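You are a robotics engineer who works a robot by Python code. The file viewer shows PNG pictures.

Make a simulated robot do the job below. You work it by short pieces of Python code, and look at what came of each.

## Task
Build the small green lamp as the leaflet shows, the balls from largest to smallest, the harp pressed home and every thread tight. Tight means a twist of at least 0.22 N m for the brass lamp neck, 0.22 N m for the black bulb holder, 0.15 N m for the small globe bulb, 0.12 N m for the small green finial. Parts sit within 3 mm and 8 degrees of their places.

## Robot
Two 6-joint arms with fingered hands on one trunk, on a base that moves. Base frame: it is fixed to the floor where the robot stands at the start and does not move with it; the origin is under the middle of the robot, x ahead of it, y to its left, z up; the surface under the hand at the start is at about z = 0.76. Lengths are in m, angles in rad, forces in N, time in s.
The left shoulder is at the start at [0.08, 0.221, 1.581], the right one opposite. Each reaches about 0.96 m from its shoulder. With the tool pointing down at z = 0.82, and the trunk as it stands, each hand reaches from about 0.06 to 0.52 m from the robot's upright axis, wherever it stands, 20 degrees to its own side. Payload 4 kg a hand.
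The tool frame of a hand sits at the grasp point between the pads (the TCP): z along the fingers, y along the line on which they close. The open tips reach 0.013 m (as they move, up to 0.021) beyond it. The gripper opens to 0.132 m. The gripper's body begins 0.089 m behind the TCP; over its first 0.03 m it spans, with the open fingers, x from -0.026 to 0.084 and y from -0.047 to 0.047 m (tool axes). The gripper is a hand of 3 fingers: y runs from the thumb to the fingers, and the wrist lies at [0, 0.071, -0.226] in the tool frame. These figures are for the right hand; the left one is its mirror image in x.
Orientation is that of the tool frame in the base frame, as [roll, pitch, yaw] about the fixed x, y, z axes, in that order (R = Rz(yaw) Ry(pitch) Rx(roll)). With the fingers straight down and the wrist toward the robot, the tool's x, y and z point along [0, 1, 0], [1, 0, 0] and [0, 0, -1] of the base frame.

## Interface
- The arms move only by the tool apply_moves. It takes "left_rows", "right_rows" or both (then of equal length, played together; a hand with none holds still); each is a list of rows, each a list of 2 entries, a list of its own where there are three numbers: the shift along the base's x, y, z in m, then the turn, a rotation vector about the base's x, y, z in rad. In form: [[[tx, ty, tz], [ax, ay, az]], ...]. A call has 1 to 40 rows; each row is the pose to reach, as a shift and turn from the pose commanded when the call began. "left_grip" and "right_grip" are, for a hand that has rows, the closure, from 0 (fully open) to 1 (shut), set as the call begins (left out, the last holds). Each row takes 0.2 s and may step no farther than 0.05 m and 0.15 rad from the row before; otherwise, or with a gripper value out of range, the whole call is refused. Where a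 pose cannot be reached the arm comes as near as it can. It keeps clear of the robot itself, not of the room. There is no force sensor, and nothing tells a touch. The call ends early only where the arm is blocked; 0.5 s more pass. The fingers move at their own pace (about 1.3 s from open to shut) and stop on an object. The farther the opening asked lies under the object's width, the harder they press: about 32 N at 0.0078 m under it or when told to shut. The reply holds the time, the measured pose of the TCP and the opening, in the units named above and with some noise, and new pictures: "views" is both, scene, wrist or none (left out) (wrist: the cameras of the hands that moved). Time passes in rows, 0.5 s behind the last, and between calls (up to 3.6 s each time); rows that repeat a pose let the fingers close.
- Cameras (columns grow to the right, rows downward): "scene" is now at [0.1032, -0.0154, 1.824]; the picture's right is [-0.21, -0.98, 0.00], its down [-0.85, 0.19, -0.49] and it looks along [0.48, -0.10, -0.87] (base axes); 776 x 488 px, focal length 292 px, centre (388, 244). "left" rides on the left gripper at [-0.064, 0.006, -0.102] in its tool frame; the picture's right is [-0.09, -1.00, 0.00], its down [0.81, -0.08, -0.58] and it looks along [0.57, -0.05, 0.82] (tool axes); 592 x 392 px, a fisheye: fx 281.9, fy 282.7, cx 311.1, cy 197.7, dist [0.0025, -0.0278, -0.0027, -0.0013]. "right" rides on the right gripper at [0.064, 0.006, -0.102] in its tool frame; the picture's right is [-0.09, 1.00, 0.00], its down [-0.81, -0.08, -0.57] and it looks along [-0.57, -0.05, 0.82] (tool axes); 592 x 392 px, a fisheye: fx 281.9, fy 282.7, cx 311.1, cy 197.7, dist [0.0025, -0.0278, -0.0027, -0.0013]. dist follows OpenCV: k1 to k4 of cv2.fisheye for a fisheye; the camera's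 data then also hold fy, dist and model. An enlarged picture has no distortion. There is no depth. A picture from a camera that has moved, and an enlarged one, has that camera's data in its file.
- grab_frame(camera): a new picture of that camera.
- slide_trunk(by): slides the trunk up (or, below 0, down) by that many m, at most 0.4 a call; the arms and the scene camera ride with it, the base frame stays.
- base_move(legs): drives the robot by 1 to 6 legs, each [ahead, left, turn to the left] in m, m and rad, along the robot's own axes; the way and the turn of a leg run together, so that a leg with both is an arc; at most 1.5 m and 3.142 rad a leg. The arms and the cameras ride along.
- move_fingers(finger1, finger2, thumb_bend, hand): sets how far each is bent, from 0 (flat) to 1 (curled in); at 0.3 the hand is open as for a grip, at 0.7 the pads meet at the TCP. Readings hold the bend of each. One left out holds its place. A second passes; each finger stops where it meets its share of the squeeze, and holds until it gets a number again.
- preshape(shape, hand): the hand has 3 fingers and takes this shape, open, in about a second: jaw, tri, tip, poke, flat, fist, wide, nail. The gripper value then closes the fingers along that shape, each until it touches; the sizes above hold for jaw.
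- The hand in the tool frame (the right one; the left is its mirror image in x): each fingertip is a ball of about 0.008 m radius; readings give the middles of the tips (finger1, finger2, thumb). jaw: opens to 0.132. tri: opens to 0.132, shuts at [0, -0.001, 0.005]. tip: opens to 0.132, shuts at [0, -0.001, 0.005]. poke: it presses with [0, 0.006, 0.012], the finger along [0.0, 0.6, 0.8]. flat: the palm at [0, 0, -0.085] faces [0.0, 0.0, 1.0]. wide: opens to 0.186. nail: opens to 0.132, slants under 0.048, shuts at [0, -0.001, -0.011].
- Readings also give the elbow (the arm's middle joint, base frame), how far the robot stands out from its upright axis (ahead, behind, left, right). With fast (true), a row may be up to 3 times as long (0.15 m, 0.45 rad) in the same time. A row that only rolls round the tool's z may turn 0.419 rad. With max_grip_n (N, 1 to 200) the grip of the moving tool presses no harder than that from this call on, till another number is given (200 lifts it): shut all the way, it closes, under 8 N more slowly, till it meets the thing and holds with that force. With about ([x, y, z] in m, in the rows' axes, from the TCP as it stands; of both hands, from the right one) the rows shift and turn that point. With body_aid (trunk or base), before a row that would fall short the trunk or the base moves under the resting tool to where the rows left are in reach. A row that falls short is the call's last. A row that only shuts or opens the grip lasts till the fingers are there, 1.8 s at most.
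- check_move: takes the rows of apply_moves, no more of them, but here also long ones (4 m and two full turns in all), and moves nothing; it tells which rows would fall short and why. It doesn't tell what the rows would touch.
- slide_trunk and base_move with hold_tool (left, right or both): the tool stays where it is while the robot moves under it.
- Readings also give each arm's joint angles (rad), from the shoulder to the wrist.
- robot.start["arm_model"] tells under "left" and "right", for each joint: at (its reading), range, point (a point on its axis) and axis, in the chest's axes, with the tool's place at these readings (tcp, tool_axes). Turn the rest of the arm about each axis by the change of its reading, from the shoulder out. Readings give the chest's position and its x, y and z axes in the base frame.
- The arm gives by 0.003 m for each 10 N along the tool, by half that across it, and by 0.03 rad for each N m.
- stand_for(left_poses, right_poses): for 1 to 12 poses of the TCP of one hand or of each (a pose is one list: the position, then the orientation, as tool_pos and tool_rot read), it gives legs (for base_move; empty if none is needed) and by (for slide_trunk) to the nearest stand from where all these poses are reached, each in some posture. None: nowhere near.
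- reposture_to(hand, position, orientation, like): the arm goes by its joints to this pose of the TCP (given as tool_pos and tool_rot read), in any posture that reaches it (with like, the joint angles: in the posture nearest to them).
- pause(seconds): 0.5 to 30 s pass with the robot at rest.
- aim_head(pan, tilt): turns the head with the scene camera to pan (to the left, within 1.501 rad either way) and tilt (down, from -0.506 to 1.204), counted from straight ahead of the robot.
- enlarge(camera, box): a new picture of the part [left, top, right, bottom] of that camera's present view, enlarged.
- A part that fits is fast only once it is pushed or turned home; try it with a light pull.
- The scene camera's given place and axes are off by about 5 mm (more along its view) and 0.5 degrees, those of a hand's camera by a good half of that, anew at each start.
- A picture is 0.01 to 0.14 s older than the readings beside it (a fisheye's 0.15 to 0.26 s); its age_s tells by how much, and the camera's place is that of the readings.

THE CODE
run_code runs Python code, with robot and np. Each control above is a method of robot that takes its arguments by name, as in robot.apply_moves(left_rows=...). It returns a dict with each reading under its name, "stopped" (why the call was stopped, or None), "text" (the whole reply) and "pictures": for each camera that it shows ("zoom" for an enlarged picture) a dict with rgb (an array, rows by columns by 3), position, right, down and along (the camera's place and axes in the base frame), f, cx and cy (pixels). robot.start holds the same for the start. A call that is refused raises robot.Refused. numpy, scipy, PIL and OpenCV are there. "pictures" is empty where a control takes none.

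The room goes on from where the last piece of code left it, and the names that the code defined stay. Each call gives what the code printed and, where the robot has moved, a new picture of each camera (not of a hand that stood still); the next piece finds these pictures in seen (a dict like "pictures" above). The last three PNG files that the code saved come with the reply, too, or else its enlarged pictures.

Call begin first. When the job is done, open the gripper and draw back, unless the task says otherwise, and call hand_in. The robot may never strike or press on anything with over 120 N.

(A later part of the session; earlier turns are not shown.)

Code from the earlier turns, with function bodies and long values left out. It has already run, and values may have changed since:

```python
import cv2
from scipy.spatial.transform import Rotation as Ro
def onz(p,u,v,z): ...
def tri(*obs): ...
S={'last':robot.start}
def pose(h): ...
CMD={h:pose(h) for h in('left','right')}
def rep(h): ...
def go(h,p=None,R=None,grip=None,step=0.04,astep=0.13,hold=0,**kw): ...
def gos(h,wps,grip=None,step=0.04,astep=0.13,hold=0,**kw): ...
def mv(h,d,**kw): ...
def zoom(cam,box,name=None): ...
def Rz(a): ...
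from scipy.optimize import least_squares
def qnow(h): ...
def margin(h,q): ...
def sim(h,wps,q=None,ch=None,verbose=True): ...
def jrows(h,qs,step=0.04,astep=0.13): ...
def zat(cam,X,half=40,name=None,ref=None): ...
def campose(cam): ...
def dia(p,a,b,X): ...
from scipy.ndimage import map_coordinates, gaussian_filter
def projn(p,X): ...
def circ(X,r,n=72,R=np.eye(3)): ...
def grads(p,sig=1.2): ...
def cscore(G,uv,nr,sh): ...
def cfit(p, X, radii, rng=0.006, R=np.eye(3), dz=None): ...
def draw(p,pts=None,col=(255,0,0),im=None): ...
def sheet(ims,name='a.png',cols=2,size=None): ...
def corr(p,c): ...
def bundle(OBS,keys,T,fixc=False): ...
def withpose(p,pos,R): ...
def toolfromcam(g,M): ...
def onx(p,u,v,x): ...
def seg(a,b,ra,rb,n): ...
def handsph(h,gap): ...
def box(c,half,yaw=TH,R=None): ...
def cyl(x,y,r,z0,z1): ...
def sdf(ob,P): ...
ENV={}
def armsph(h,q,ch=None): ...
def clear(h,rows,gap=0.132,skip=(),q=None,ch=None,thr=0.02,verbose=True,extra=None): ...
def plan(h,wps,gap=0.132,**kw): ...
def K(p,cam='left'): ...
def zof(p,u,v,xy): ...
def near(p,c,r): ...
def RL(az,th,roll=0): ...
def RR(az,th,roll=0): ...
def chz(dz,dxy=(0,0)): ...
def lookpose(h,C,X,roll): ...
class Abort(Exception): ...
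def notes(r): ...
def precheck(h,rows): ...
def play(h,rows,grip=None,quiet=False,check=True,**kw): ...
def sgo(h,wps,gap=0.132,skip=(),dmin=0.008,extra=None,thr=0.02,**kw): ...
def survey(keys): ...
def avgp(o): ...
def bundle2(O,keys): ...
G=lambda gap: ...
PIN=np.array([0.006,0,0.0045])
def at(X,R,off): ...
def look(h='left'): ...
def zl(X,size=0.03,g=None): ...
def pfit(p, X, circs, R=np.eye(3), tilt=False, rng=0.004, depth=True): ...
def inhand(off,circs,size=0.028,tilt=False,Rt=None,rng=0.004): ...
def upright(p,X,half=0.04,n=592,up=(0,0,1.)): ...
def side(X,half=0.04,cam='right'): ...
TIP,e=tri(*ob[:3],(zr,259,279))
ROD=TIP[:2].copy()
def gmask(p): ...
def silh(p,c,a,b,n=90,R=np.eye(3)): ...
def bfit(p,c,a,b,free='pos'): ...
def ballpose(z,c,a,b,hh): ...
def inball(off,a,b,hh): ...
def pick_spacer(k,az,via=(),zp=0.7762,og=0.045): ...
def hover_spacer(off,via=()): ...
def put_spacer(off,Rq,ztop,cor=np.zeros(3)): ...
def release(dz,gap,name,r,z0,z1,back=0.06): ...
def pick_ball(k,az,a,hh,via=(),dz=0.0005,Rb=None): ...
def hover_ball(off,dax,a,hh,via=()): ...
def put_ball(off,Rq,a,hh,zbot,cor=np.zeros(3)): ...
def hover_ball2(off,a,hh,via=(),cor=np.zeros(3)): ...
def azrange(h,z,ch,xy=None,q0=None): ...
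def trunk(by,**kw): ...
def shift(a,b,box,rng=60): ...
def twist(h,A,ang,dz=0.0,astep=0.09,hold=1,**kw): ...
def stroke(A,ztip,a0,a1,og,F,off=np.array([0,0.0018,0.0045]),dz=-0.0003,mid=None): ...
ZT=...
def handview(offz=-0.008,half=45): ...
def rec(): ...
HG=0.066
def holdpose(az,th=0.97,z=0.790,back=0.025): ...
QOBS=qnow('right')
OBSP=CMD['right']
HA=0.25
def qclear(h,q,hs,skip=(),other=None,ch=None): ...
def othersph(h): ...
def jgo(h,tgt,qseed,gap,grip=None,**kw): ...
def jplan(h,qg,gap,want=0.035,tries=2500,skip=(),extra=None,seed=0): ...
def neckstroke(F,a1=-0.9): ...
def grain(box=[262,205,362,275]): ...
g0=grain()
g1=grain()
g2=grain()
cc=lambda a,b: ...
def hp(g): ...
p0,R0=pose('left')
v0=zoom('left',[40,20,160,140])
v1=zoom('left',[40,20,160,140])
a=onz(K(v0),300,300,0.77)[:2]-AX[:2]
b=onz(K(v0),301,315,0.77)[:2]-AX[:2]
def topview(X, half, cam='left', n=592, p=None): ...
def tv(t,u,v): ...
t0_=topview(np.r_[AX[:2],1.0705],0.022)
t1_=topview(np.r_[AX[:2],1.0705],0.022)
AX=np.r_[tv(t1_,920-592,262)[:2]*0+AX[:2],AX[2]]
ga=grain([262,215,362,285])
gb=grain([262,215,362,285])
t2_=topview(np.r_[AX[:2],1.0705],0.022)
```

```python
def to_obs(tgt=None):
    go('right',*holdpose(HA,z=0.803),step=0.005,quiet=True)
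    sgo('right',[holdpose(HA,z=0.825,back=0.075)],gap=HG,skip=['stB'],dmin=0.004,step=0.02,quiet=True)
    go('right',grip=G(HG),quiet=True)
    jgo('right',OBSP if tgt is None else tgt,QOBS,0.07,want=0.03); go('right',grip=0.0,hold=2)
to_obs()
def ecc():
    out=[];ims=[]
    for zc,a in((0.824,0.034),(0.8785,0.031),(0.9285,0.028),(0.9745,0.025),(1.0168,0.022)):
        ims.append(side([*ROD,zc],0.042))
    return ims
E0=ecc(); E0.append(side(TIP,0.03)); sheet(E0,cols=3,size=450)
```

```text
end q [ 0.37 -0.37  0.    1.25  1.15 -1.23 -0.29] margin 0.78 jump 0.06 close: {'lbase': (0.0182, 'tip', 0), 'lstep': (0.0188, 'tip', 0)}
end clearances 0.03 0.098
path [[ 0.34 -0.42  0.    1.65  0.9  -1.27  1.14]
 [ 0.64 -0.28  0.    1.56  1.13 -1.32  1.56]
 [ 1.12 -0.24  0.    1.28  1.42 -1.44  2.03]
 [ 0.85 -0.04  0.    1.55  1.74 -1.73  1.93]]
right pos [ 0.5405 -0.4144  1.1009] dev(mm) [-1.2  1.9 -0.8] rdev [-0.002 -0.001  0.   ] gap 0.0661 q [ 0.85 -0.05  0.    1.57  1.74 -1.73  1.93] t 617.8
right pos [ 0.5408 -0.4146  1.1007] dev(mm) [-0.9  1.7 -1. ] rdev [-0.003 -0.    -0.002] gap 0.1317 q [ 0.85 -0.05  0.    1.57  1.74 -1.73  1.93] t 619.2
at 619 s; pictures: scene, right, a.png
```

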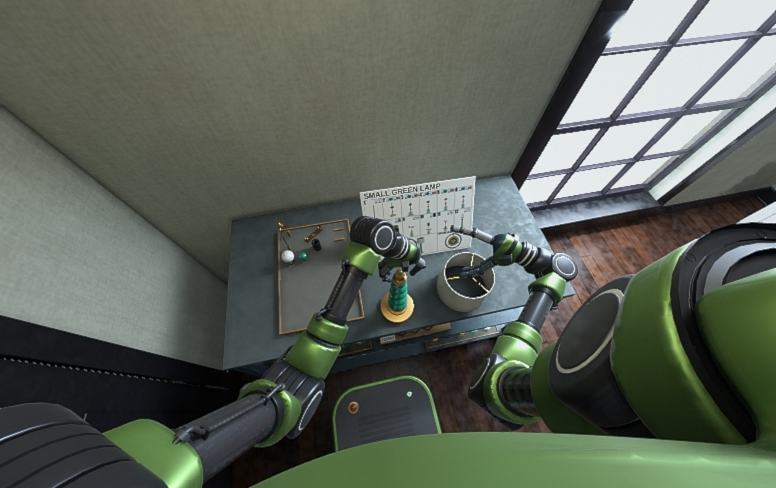

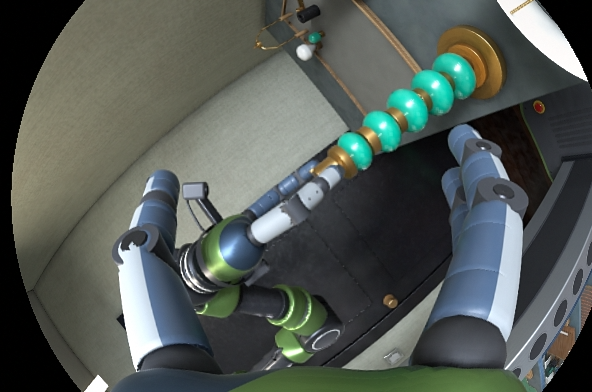

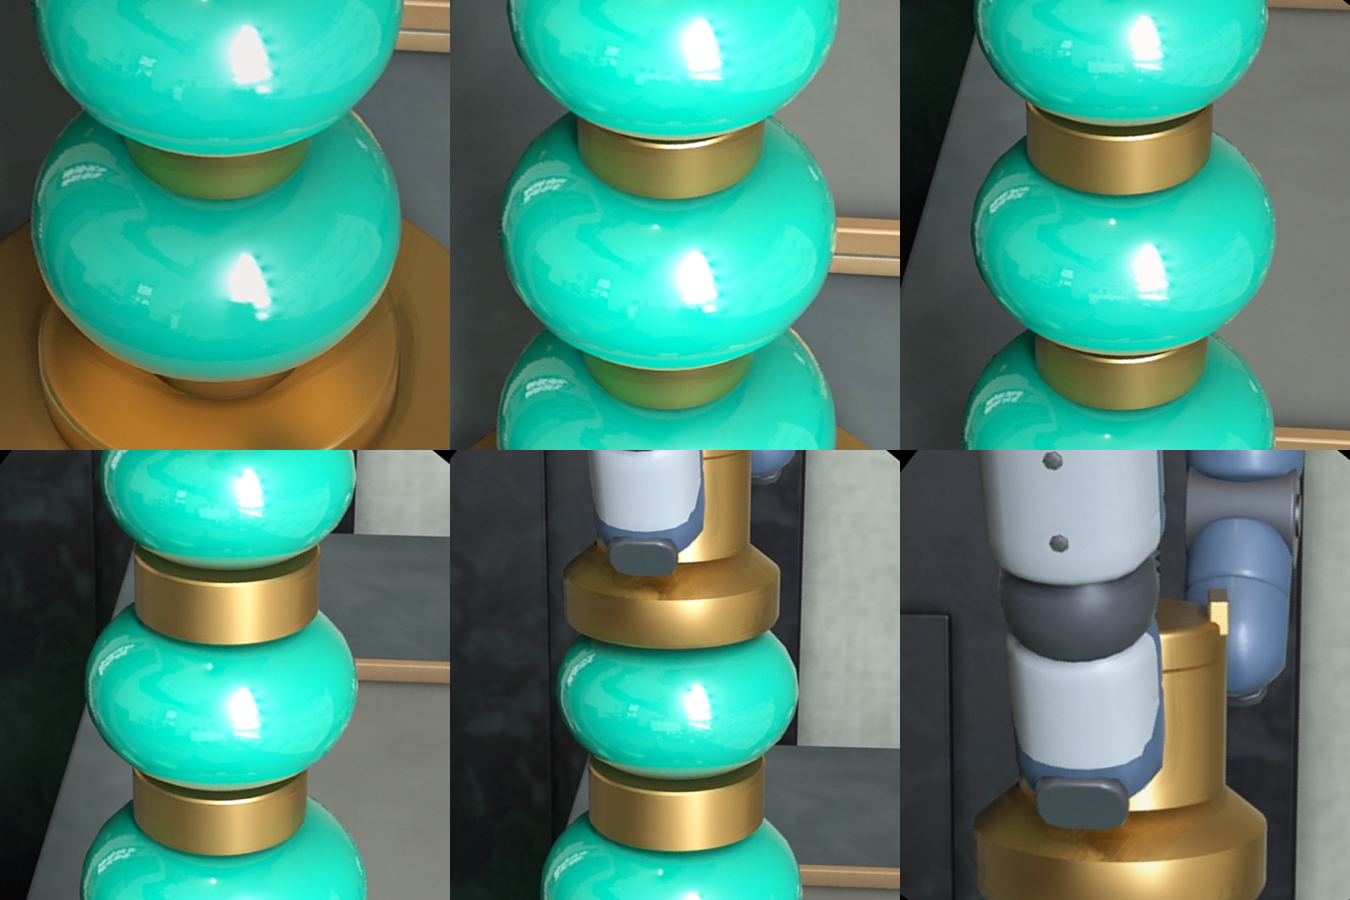

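```python
def edges(p,rows,thr=None):
    # sub-pixel left/right edges of the stack along the given row band
    im=np.log(np.asarray(p['rgb']).astype(float)+15)[rows[0]:rows[1]].mean(0); g=np.linalg.norm(gaussian_filter(im,(1.2,0),order=(1,0)),axis=1); return g
def centre(p,rows,r):
    g=edges(p,rows); best=None
    cs=np.arange(270,322,0.25); rr=np.arange(r-6,r+6,0.25); x=np.arange(len(g))
    sc=np.sqrt(np.interp(cs[:,None]-rr[None],x,g)*np.interp(cs[:,None]+rr[None],x,g)); i,j=np.unravel_index(sc.argmax(),sc.shape); return cs[i]
def eccs():
    p=side([*ROD,0.955],0.1,) ; return p
def eccnum(E):
    o=[]
    for e,a in zip(E[:5],(0.034,0.031,0.028,0.025,0.0224)): o.append((centre(e,(300,330),a*7100)-296)/7.05)
    return np.round(o,2)
print(eccnum(E0)); EE=[E0]; TV=[]
for k in range(3):
    stroke(AX,ZT,0.45,0.45-1.27,0.05,16,dz=0); R0=pose('left')[1]; go('left',grip=G(0.05),hold=2,quiet=True); print('springback',Ro.from_matrix(pose('left')[1]@R0.T).as_rotvec()[2])
    E=ecc(); EE.append(E); print(eccnum(E)); TV.append(topview(np.r_[AX[:2],1.0705],0.022))
sheet([EE[0][2],EE[0][3],EE[0][4],EE[3][2],EE[3][3],EE[3][4]]+TV,cols=3,size=420)
```

```text
[-1.77 -1.99 -0.43 -0.92  0.71]
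tips y [ 0.0172  0.0208 -0.0182] [ 0.0231  0.0136 -0.014 ] dev [0.3 0.6 0.8] rz 0.0054
springback -0.002996388185657908
[-2.34  0.78 -1.03 -0.07 -0.71]
tips y [ 0.0178  0.0045 -0.0207] [ 0.0052 -0.002  -0.006 ] dev [0.3 1.8 1.6] rz 0.0024
springback -1.2127878763597168e-16
[-0.5   2.84 -0.5   1.42 -0.99]
tips y [ 0.0166  0.0019 -0.0193] [ 0.0061 -0.0017 -0.0073] dev [-0.6  2.3  1.1] rz 0.0064
springback -0.0029999999999997433
[0.82 3.62 0.53 1.49 0.21]
at 651 s; pictures: scene, left, a.png
```

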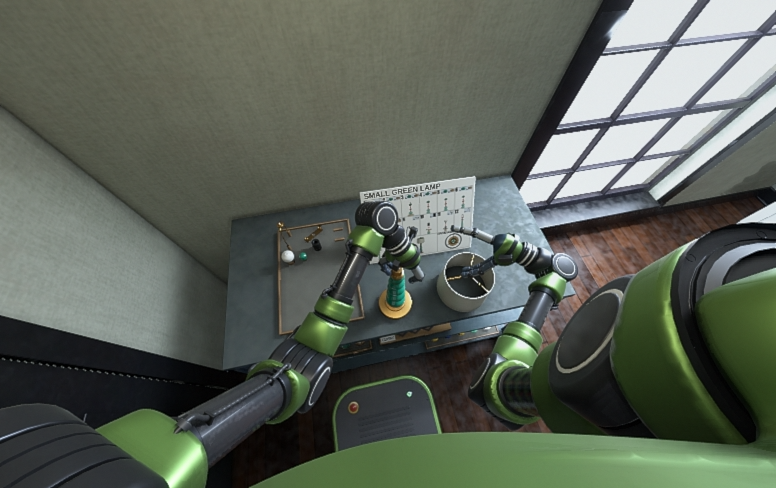

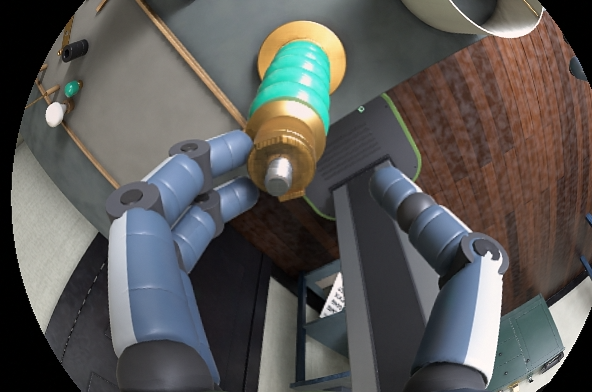

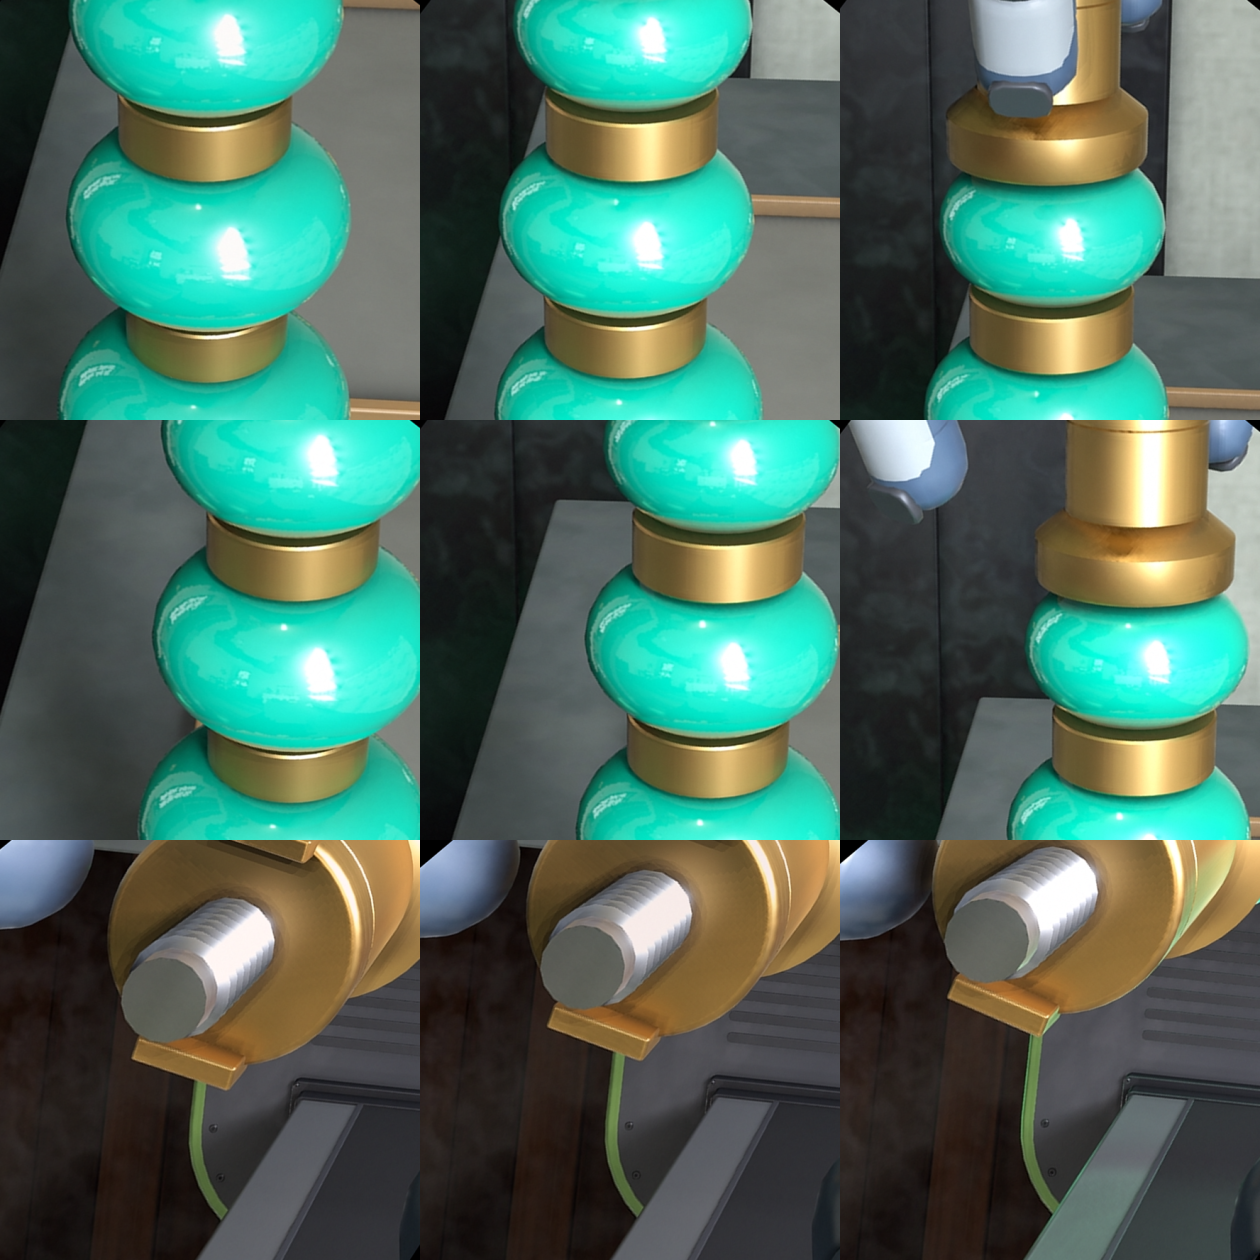

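```python
z=zl(np.r_[AX[:2]+[0.016,0.005],1.075],0.03); s_=side(np.r_[AX[:2]+[0.016,0.005],1.065],0.035)
ST=np.r_[AX[:2]+[0.016,0.005],1.0795]
uv,sc,pts=cfit(z,ST,[0.004,0.0135],0.006,dz=[0,-0.0138]); print(uv,sc,onz(z,*uv,1.0795))
sheet([draw(z,pts),s_])
```

```text
[332.129  319.2794] 0.41698455442551896 [ 0.5611 -0.2369  1.0795]
at 651 s; pictures: a.png
```

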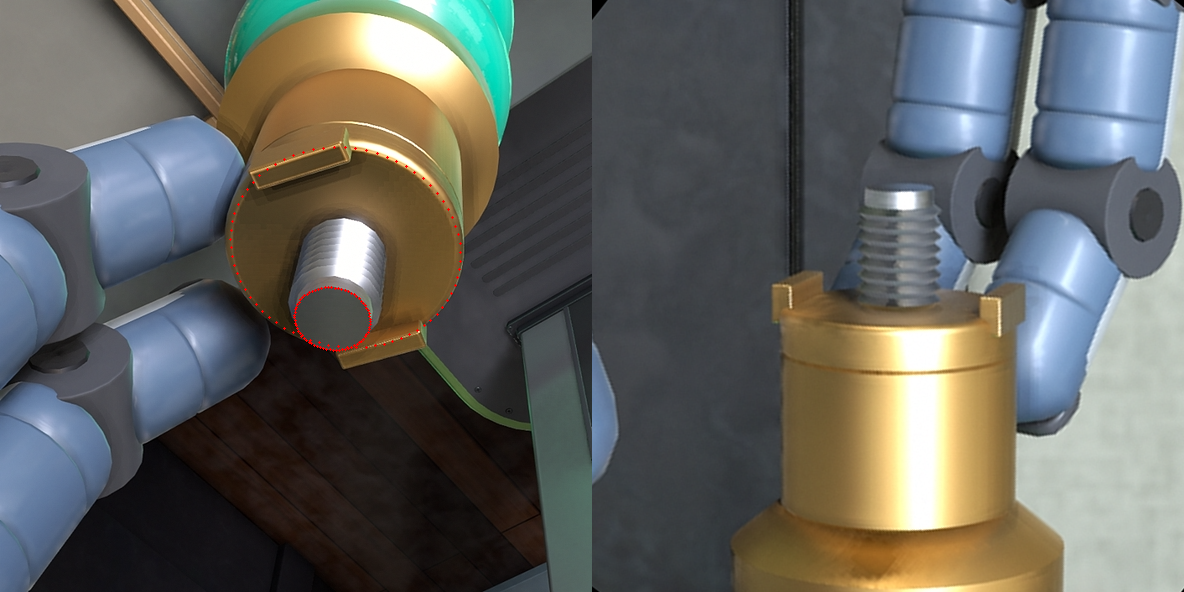

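```python
def setrod(xy):
    global ROD
    ROD=np.array(xy[:2],float).copy()
    for k in list(ENV):
        if k.startswith('st') or k in('lbase','lstep'): o=ENV[k]; ENV[k]=cyl(*ROD,*o[3:])
setrod([0.5611,-0.2369]); p,R=CMD['left']
gos('left',[(np.r_[ROD,p[2]],None,0.005),(np.r_[ROD,1.105],None,0.015)],grip=G(0.06))
ST=np.r_[ROD,1.0795]; ob=[]; TV=[]
for az,th,d in((-0.3,0.25,0),(0.3,0.0,0),(-0.3,0.7,0)):
    sgo('left',[at(np.r_[ROD,1.105],RL(az,th),np.zeros(3))],gap=0.06,hold=2,quiet=True)
    z=zl(ST-[0,0,0.008],0.025); uv,sc,pts=cfit(z,ST,[0.004,0.0135],0.004,dz=[0,-0.0138]); ob.append((z,*uv)); TV.append(topview(np.r_[ROD,1.0685],0.022,p=z))
ST,e=tri(*ob); print(ST,e)
s_=side(np.r_[ROD,1.065],0.035); sheet(TV+[s_],size=480)
```

```text
left pos [ 0.5616 -0.2388  1.1056] dev(mm) [ 0.5 -1.9  0.6] rdev [0.    0.001 0.003] gap 0.0596 q [-0.61  0.35  0.    1.61  0.75 -1.93  1.76] t 653.1
end q [-0.67  0.13  0.    1.89  0.51 -1.47  2.05] margin 0.13 jump 0.06 close: {}
end q [-0.68  0.18  0.    1.84  0.31 -1.39  2.7 ] margin 0.3 jump 0.07 close: {}
end q [-0.79 -0.1   0.    2.01  0.31 -1.01  1.86] margin 0.36 jump 0.09 close: {}
[ 0.562  -0.2371  1.0806] [0.0002, 0.0002, 0.0004]
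at 658 s; pictures: scene, left, a.png
```

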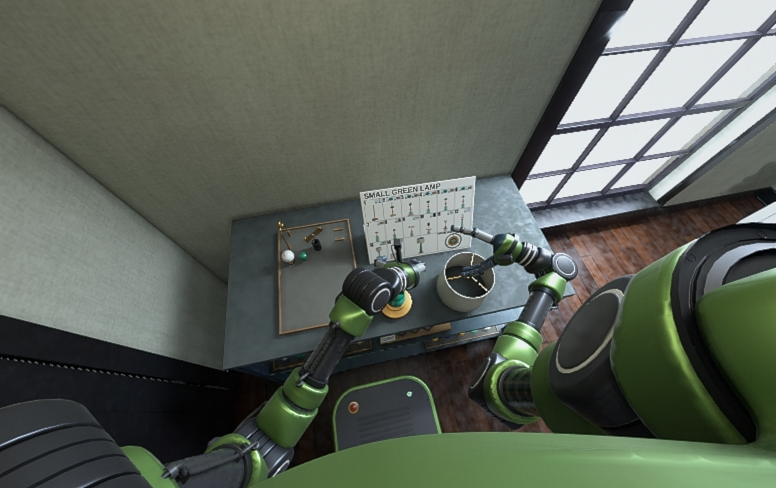

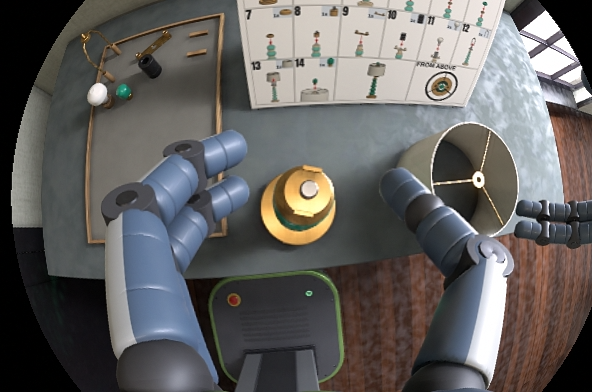

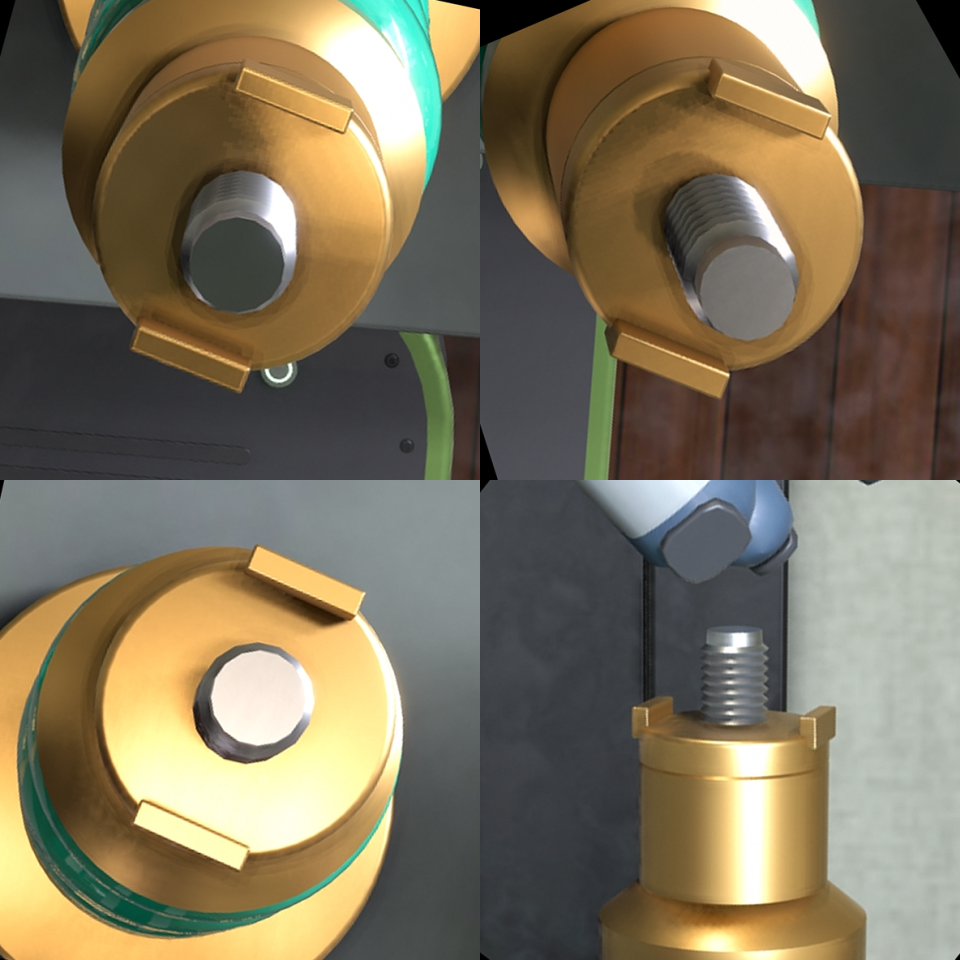

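```python
setrod(ST); LUG=1.187
sgo('left',[at([0.66,-0.10,1.17],RL(0.1,0.6),np.zeros(3)),at([0.74,-0.04,1.20],RL(0.3,0.6),np.zeros(3))],gap=0.09,grip=G(0.095))
trunk(-0.29,hold_tool='right'); rep('right')
SG=0.081; SROLL=np.arctan(0.012/(SG+0.016)); TS=0.4
SC=np.array([0.9449,-0.0069,0.7695]); SAZ=np.arctan2(0.0623,-0.0358)
Rs=RL(SAZ-np.pi/2,TS,SROLL)
sgo('left',[at([0.86,-0.04,0.93],Rs,PIN),at(SC+[0,0,0.05],Rs,PIN)],gap=0.095,hold=2,thr=0.03)
plan('left',[at(np.r_[SC[:2],0.7805],Rs,PIN)],0.095,thr=0.03)
z=zl(SC+[0,0,0.008],0.058); tt=topview(np.r_[SC[:2],0.787],0.05,p=z); tb=topview(SC,0.05,p=z); sheet([tt,tb])
```

```text
end q [-0.28  0.15  0.    2.06  0.24 -1.35  2.08] margin 0.41 jump 0.04 close: {}
left pos [ 0.7378 -0.0415  1.1981] dev(mm) [-2.2 -1.5 -1.9] rdev [-0.002  0.004 -0.004] gap 0.0934 q [-0.28  0.13  0.    2.08  0.24 -1.36  2.09] t 660.4
trunk [0.1376, -0.0767, 1.2892] None []
right pos [ 0.5421 -0.4144  1.1022] dev(mm) [0. 0. 0.] rdev [0. 0. 0.] gap 0.1317 q [ 0.86  0.16  0.    2.23  1.81 -1.55  2.78] t 665.2
end q [-0.09  0.73  0.    0.96  0.39 -1.05  1.94] margin 0.55 jump 0.08 close: {'harp': (0.0201, 'tip', 18), 'sadR': (0.0268, 'tip', 18), 'sadL': (0.0265, 'tip', 18)}
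left pos [ 0.95   -0.0063  0.8227] dev(mm) [ 1.5 -0.6 -3.3] rdev [ 0.001 -0.005  0.007] gap 0.0934 q [-0.09  0.7   0.    1.    0.38 -1.05  1.95] t 667.7
end q [-0.09  0.73  0.    0.85  0.42 -0.95  1.88] margin 0.82 jump 0.06 close: {'table': (0.0084, 'tip', 2), 'rimF': (0.0157, 'tip', 2), 'holder': (0.0151, 'finger', 2), 'saddle': (0.0078, 'tip', 2), 'harp': (0.0201, 'tip', 0), 'floor': (0.0054, 'tip', 2), 'sadR': (0.0058, 'thumb', 2), 'sadL': (0.0058, 'finger', 2)}
at 668 s; pictures: scene, left, a.png
```

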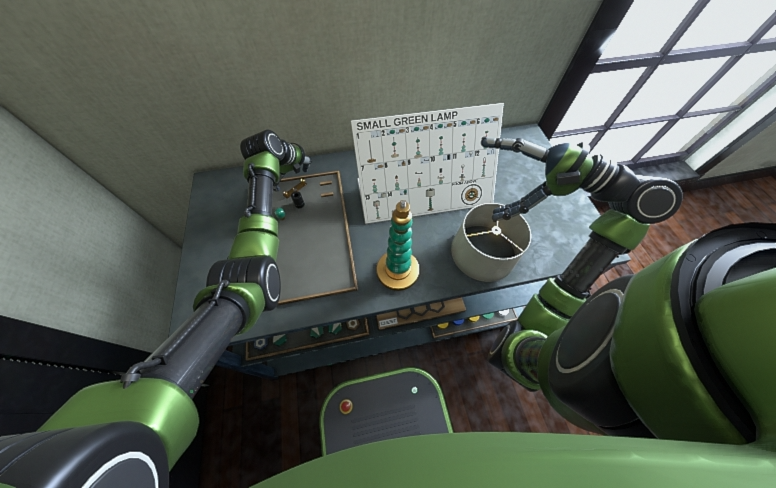

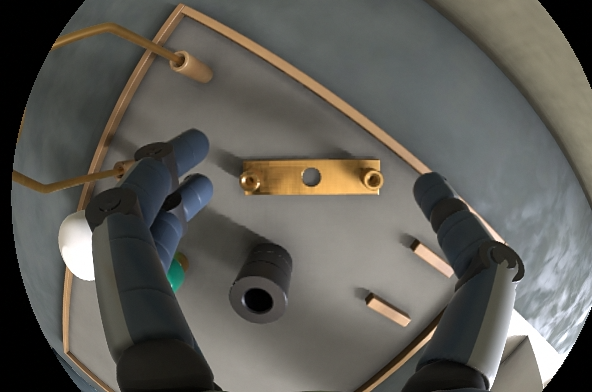

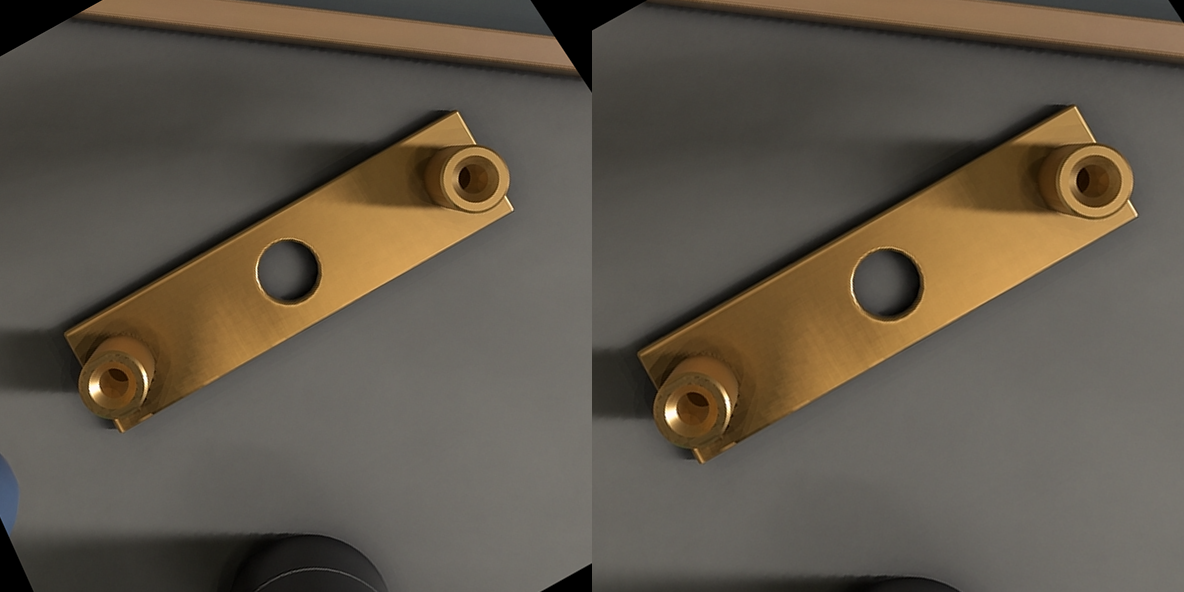

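```python
SC=tv(tb,294.5,283); print(SC,'bias',S['tp'][0]-CMD['left'][0],Ro.from_matrix(S['tp'][1]@CMD['left'][1].T).as_rotvec())
Rs=RL(2.088-np.pi/2-0.004,TS,SROLL)
sgo('left',[at(np.r_[SC[:2]-[0.0007,0],0.7815],Rs,PIN)],gap=0.094,step=0.01,hold=2,dmin=0.002)
g=look(); p,R=S['tp']; ft=np.array(S['last']['left_fingertips']); tips=p+ft@R.T; print(tips)
z=zl(SC+[0,0,0.008],0.075,g); tt=topview(np.r_[SC[:2],0.787],0.06,p=z); im=tt['rgb'].copy()
for t_ in tips: cv2.circle(im,(int(296-(t_[1]-SC[1])/0.12*592),int(296-(t_[0]-SC[0])/0.12*592)),40,(255,0,0),1)
sheet([im])
```

```text
[ 0.9471 -0.0066  0.7695] bias [ 0.0017 -0.0007 -0.0033] [ 0.0015 -0.0056  0.0068]
end q [-0.09  0.73  0.    0.84  0.43 -0.95  1.87] margin 0.81 jump 0.06 close: {'table': (0.0094, 'tip', 2), 'rimF': (0.015, 'tip', 2), 'holder': (0.0169, 'finger', 2), 'saddle': (0.0077, 'tip', 2), 'floor': (0.0064, 'tip', 2), 'sadR': (0.0057, 'thumb', 2), 'sadL': (0.0048, 'finger', 2)}
left pos [ 0.9486 -0.0052  0.7885] dev(mm) [-1.4  0.3  0.5] rdev [ 0.    -0.006  0.006] gap 0.0931 q [-0.09  0.71  0.    0.89  0.42 -0.96  1.88] t 668.9
[[ 0.9397  0.0508  0.7918]
 [ 0.9187  0.0424  0.7817]
 [ 0.9725 -0.056   0.7824]]
at 669 s; pictures: scene, left, a.png
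```

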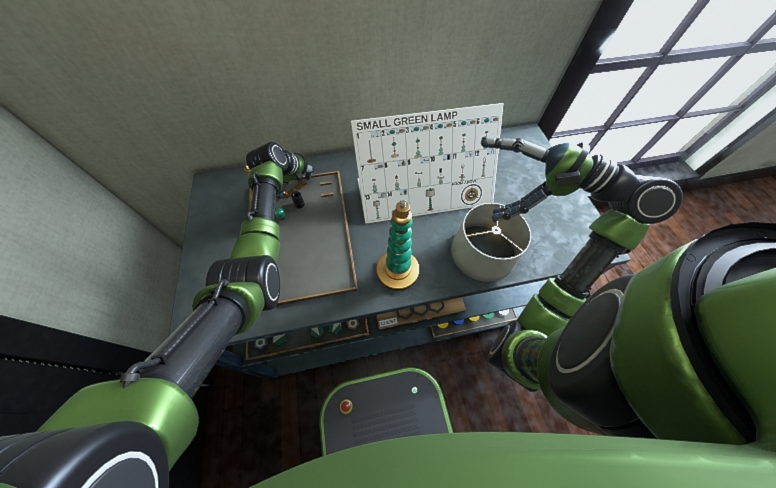

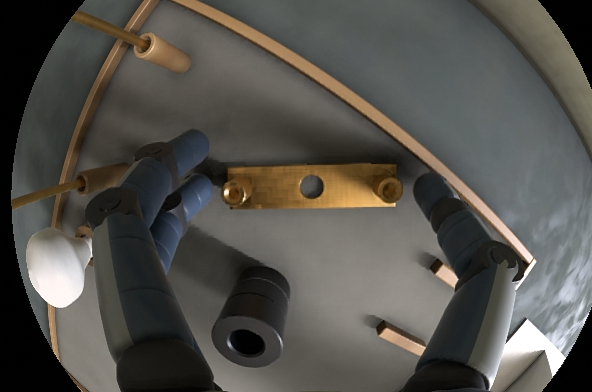

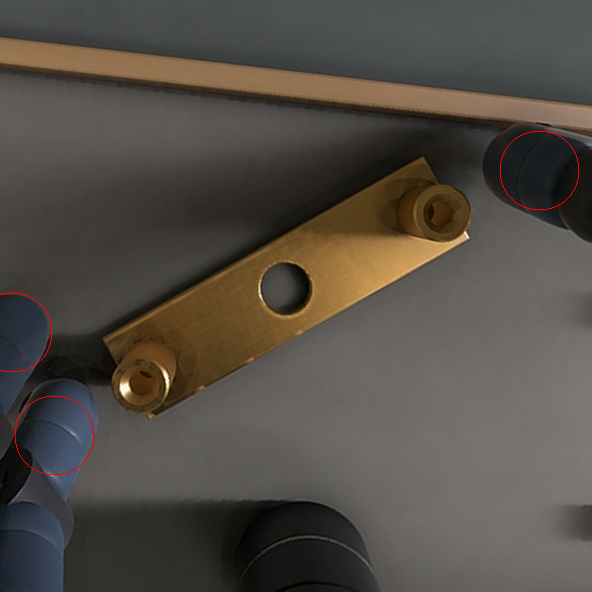

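```python
mv('left',[-0.0004,0.0007,-0.0015],quiet=True)
go('left',grip=G(0.085),hold=1,quiet=True,max_grip_n=20)
r=go('left',grip=G(0.0768),hold=3); print(r['left_fingertips'])
r=mv('left',[0,0,0.02],step=0.005,hold=1); print(r['left_fingertips'])
for k in('saddle','sadR','sadL'): ENV.pop(k)
g=look(); p,R=S['tp']; X=p+R@PIN; z=zl(X,0.06,g); sheet([z,side(X,0.06,'scene')])
```

```text
left pos [ 0.9501 -0.0051  0.7852] dev(mm) [ 0.5 -0.3 -1.3] rdev [ 0.002 -0.004  0.006] gap 0.075 q [-0.09  0.71  0.    0.88  0.42 -0.96  1.88] t 672.2
[[-0.0117, 0.0428, 0.0048], [0.012, 0.049, 0.0049], [-0.0009, -0.0468, 0.0038]]
left pos [ 0.95   -0.004   0.8046] dev(mm) [ 0.4  0.8 -1.9] rdev [ 0.002 -0.004  0.006] gap 0.0756 q [-0.09  0.7   0.    0.95  0.4  -1.01  1.91] t 673.4
[[-0.0117, 0.0439, 0.0042], [0.012, 0.049, 0.0049], [-0.0004, -0.0483, 0.0047]]
at 673 s; pictures: scene, left, a.png
```

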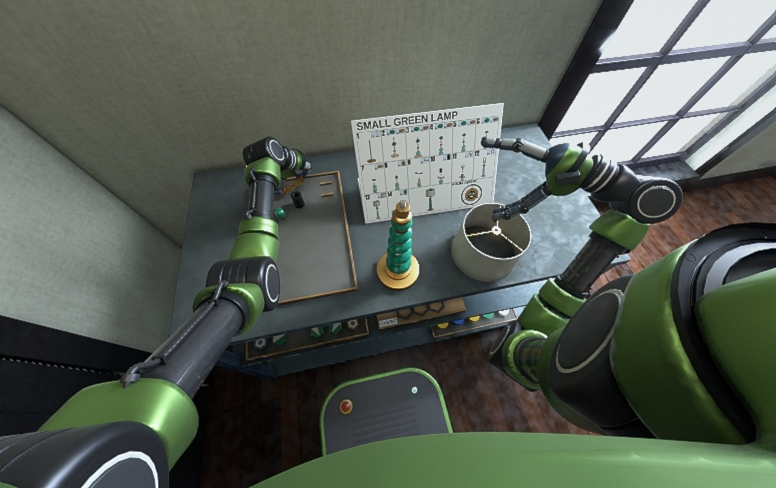

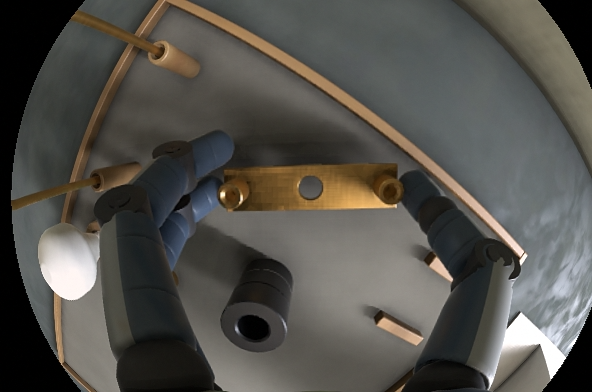

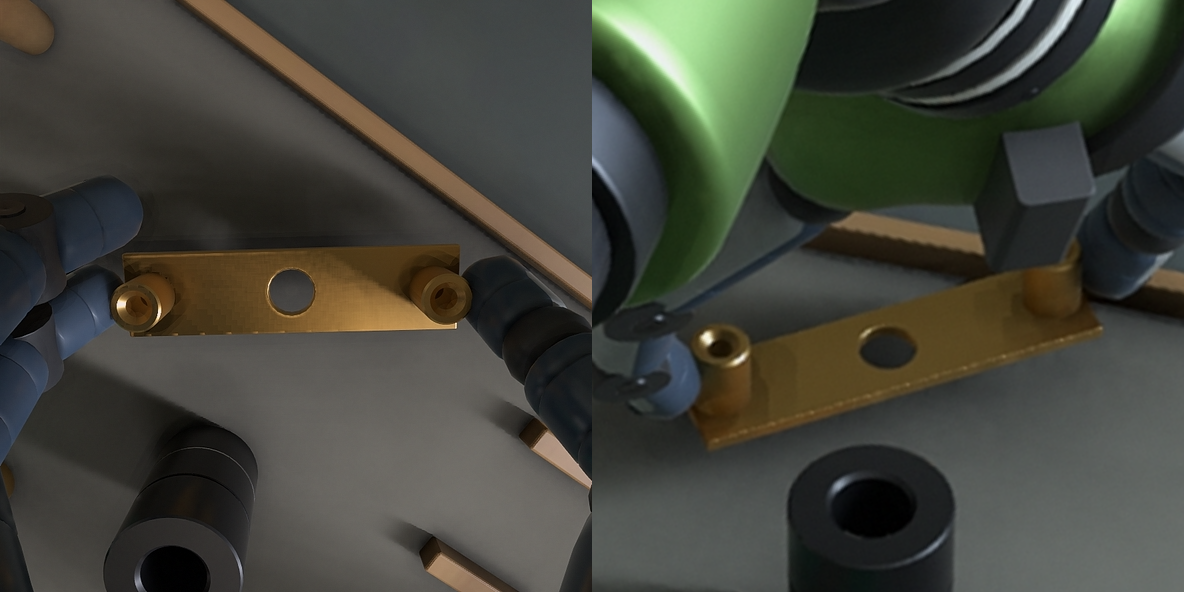

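```python
def pnp(p,model,px,X0,R0):
    model=np.array(model,float);px=np.array(px,float)
    f=lambda x:(projn(p,X0+x[:3]+model@(Ro.from_rotvec(x[3:]).as_matrix()@R0).T)-px).ravel()
    s=least_squares(f,np.zeros(6)); print('pnp res',np.round(s.fun,1)); return X0+s.x[:3],Ro.from_rotvec(s.x[3:]).as_matrix()@R0
SM=[(0,0.0351,0.0175),(0,-0.0351,0.0175),(0,0,0),(0.0105,0.0425,0),(0.0105,-0.0425,0),(-0.0105,-0.0425,0),(-0.0105,0.0425,0)]
Xs,Rsad=pnp(z,SM,[(136,306),(447,298),(291,292),(123,254),(460,244),(456,327),(131,336)],X-[0,0,0.011],Rz(0.517))
SO=R.T@(Xs-p); SR=R.T@Rsad; print(SO,Ro.from_matrix(Rsad).as_euler('xyz'),Xs-X)
p=CMD['left'][0]
sgo('left',[(p+[0,0,0.07],None,0.015),(p+[-0.14,-0.04,0.12],None,0.03)],gap=0.077)
trunk(0.22,hold_tool='right')
tilt=Ro.from_matrix(Rsad).as_euler('xyz')
Rq=Rz(LUG-np.pi/2)@Ro.from_euler('xyz',[0.4*tilt[0],0.4*tilt[1],0]).as_matrix()@SR.T
sgo('left',[at([0.66,-0.14,1.12],RL(0.1,TS,SROLL),SO),at(ST+[0,0,0.03],Rq,SO),at(ST+[0,0,0.007],Rq,SO)+(0.008,)],gap=0.077,hold=2,step=0.03)
g=look(); p,R=S['tp']; z=zl(p+R@SO,0.05,g); print('hole-stud',p+R@SO-ST)
sheet([draw(z,projn(z,np.array(SM)@(R@SR).T+p+R@SO)),side(ST,0.045)])
```

```text
pnp res [-1.   0.4  0.7 -0.1  0.6 -1.   0.7  0.8 -1.2  1.1  0.6 -0.5 -0.3 -0.9]
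[0.0083 0.0005 0.0123] [-0.0049  0.0301  0.5253] [ 0.0005  0.0012 -0.008 ]
end q [-0.22  0.45  0.    1.75  0.26 -1.5   2.22] margin 0.51 jump 0.14 close: {}
left pos [ 0.8102 -0.0445  0.9253] dev(mm) [ 0.6  0.3 -1.2] rdev [ 0.003 -0.004  0.007] gap 0.0756 q [-0.22  0.43  0.    1.77  0.26 -1.5   2.22] t 676.2
trunk [0.1385, -0.0782, 1.5047] None []
end q [-0.68  0.15  0.    2.05  0.52 -1.63  1.88] margin 0.32 jump 0.03 close: {}
left pos [ 0.5635 -0.2403  1.102 ] dev(mm) [-0.2 -0.9 -0.1] rdev [-0.002  0.009 -0.004] gap 0.0755 q [-0.69  0.15  0.    2.06  0.52 -1.63  1.88] t 683.4
hole-stud [ 0.     -0.0006  0.0071]
at 683 s; pictures: scene, left, a.png
```

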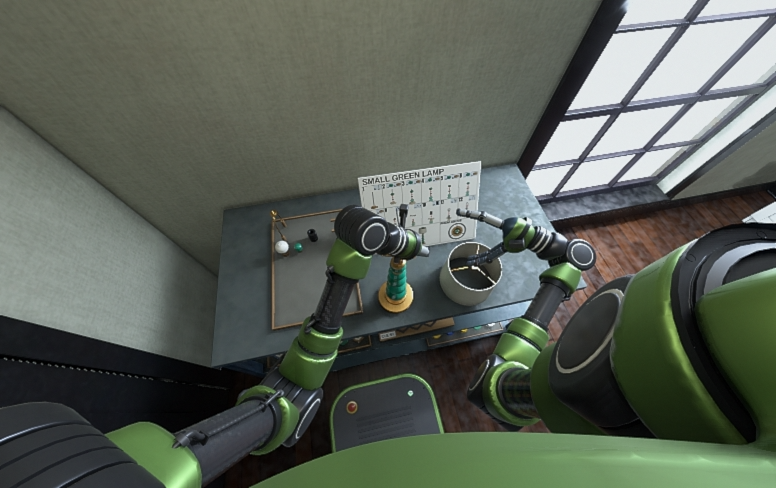

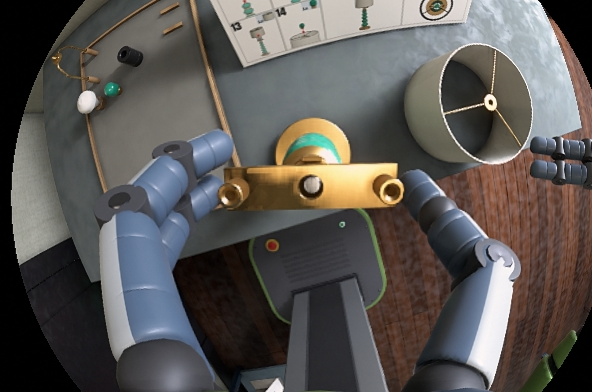

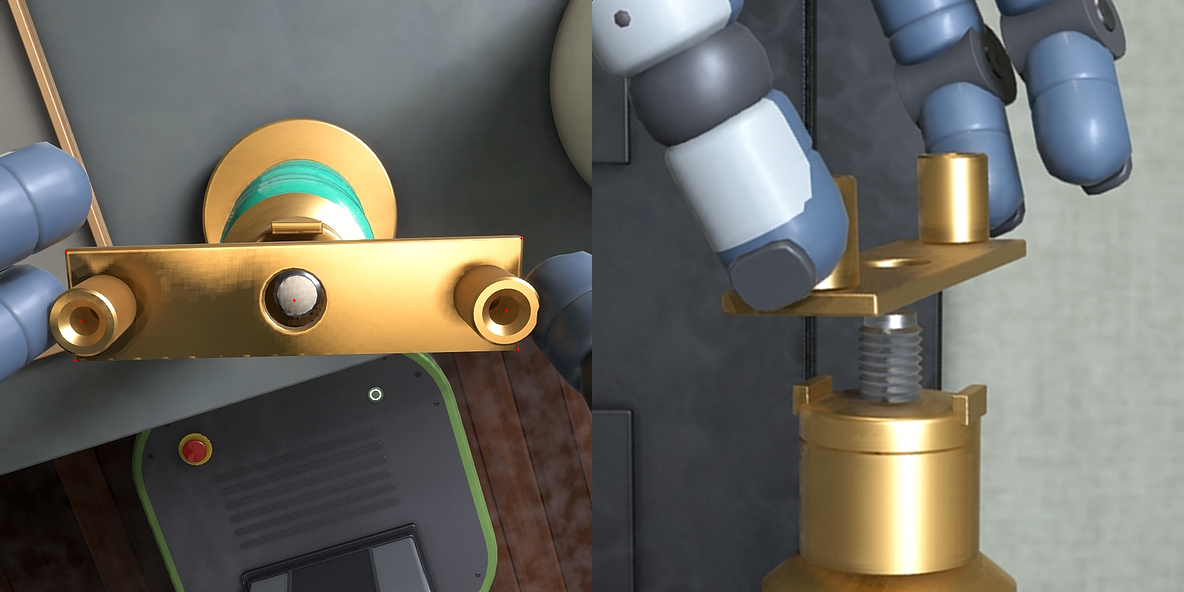

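```python
cor=np.array([-0.0007,-0.0002,0]); ims=[]
for dz in(-0.005,-0.0112):
    go('left',*at(ST+cor+[0,0,dz],Rq,SO),step=0.003,hold=1); ims+= [zl(ST+[0,0,-0.008],0.05),side(ST-[0,0,0.008],0.04)]
sheet(ims,size=520)
```

```text
left pos [ 0.5628 -0.24    1.0896] dev(mm) [-0.2 -0.4 -0.5] rdev [-0.002  0.009 -0.004] gap 0.0755 q [-0.69  0.13  0.    2.05  0.52 -1.6   1.87] t 684.7
left pos [ 0.5636 -0.2411  1.0854] dev(mm) [ 0.6 -1.5  1.5] rdev [-0.002  0.009 -0.004] gap 0.0755 q [-0.69  0.12  0.    2.04  0.52 -1.59  1.86] t 685.7
at 686 s; pictures: scene, left, a.png
```

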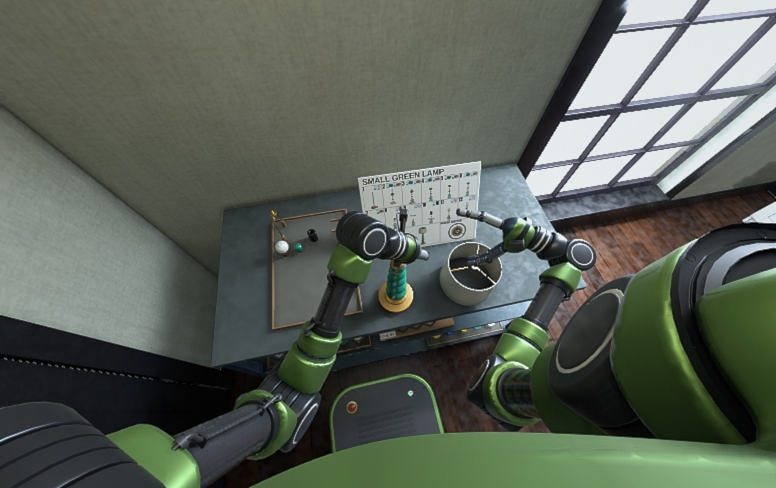

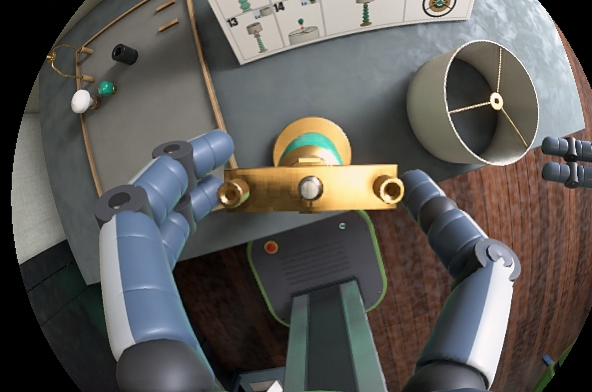

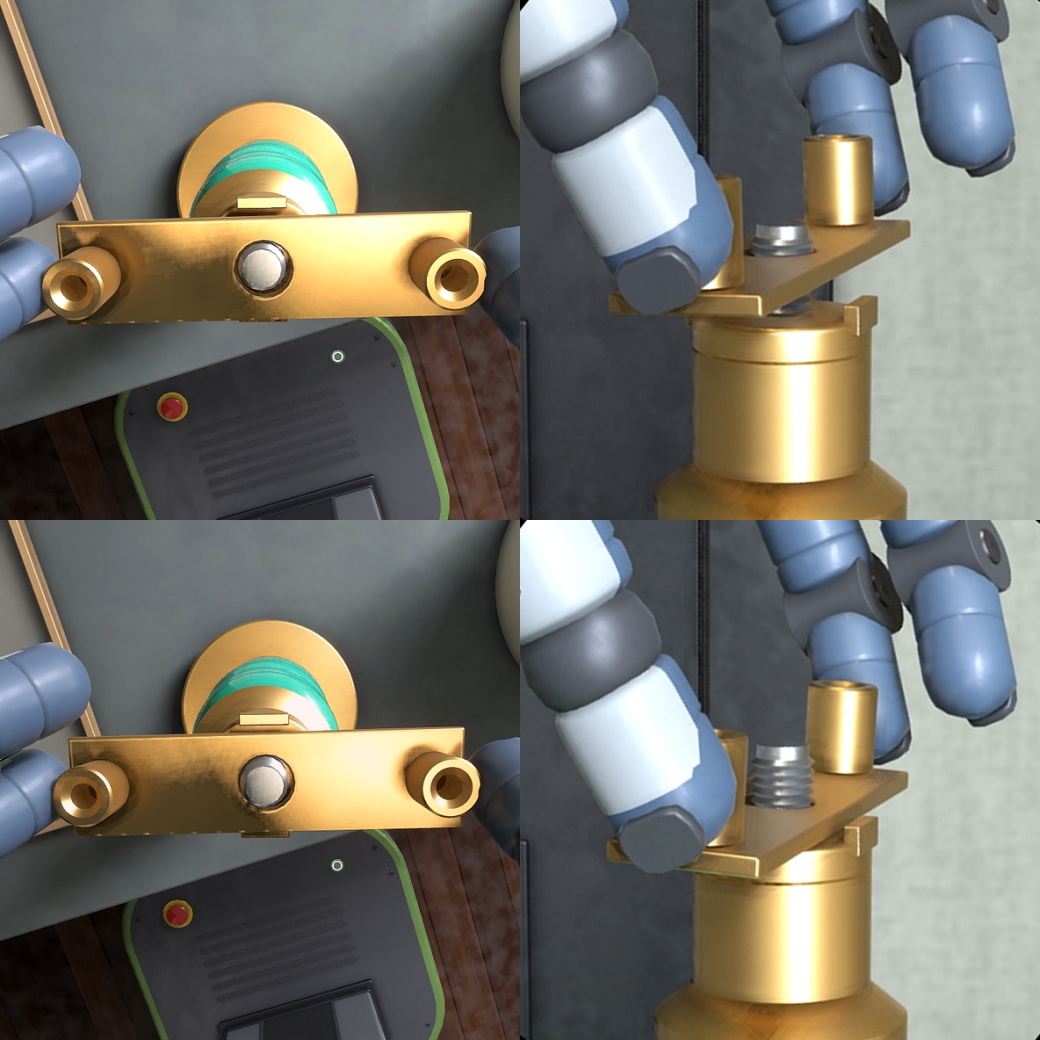

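```python
fw2=np.array([np.cos(LUG-np.pi/2),np.sin(LUG-np.pi/2),0])
mv('left',fw2*0.0008,hold=0,quiet=True); mv('left',[0,0,-0.0025],hold=1)
sheet([zl(ST+[0,0,-0.008],0.03),side(ST-[0,0,0.01],0.03),side(ST-[0,0,0.01],0.05,'scene')],cols=3)
```

```text
left pos [ 0.5645 -0.2405  1.083 ] dev(mm) [ 0.8 -0.6  1.6] rdev [-0.002  0.009 -0.004] gap 0.0754 q [-0.68  0.12  0.    2.03  0.52 -1.58  1.86] t 686.8
at 687 s; pictures: scene, a.png
```

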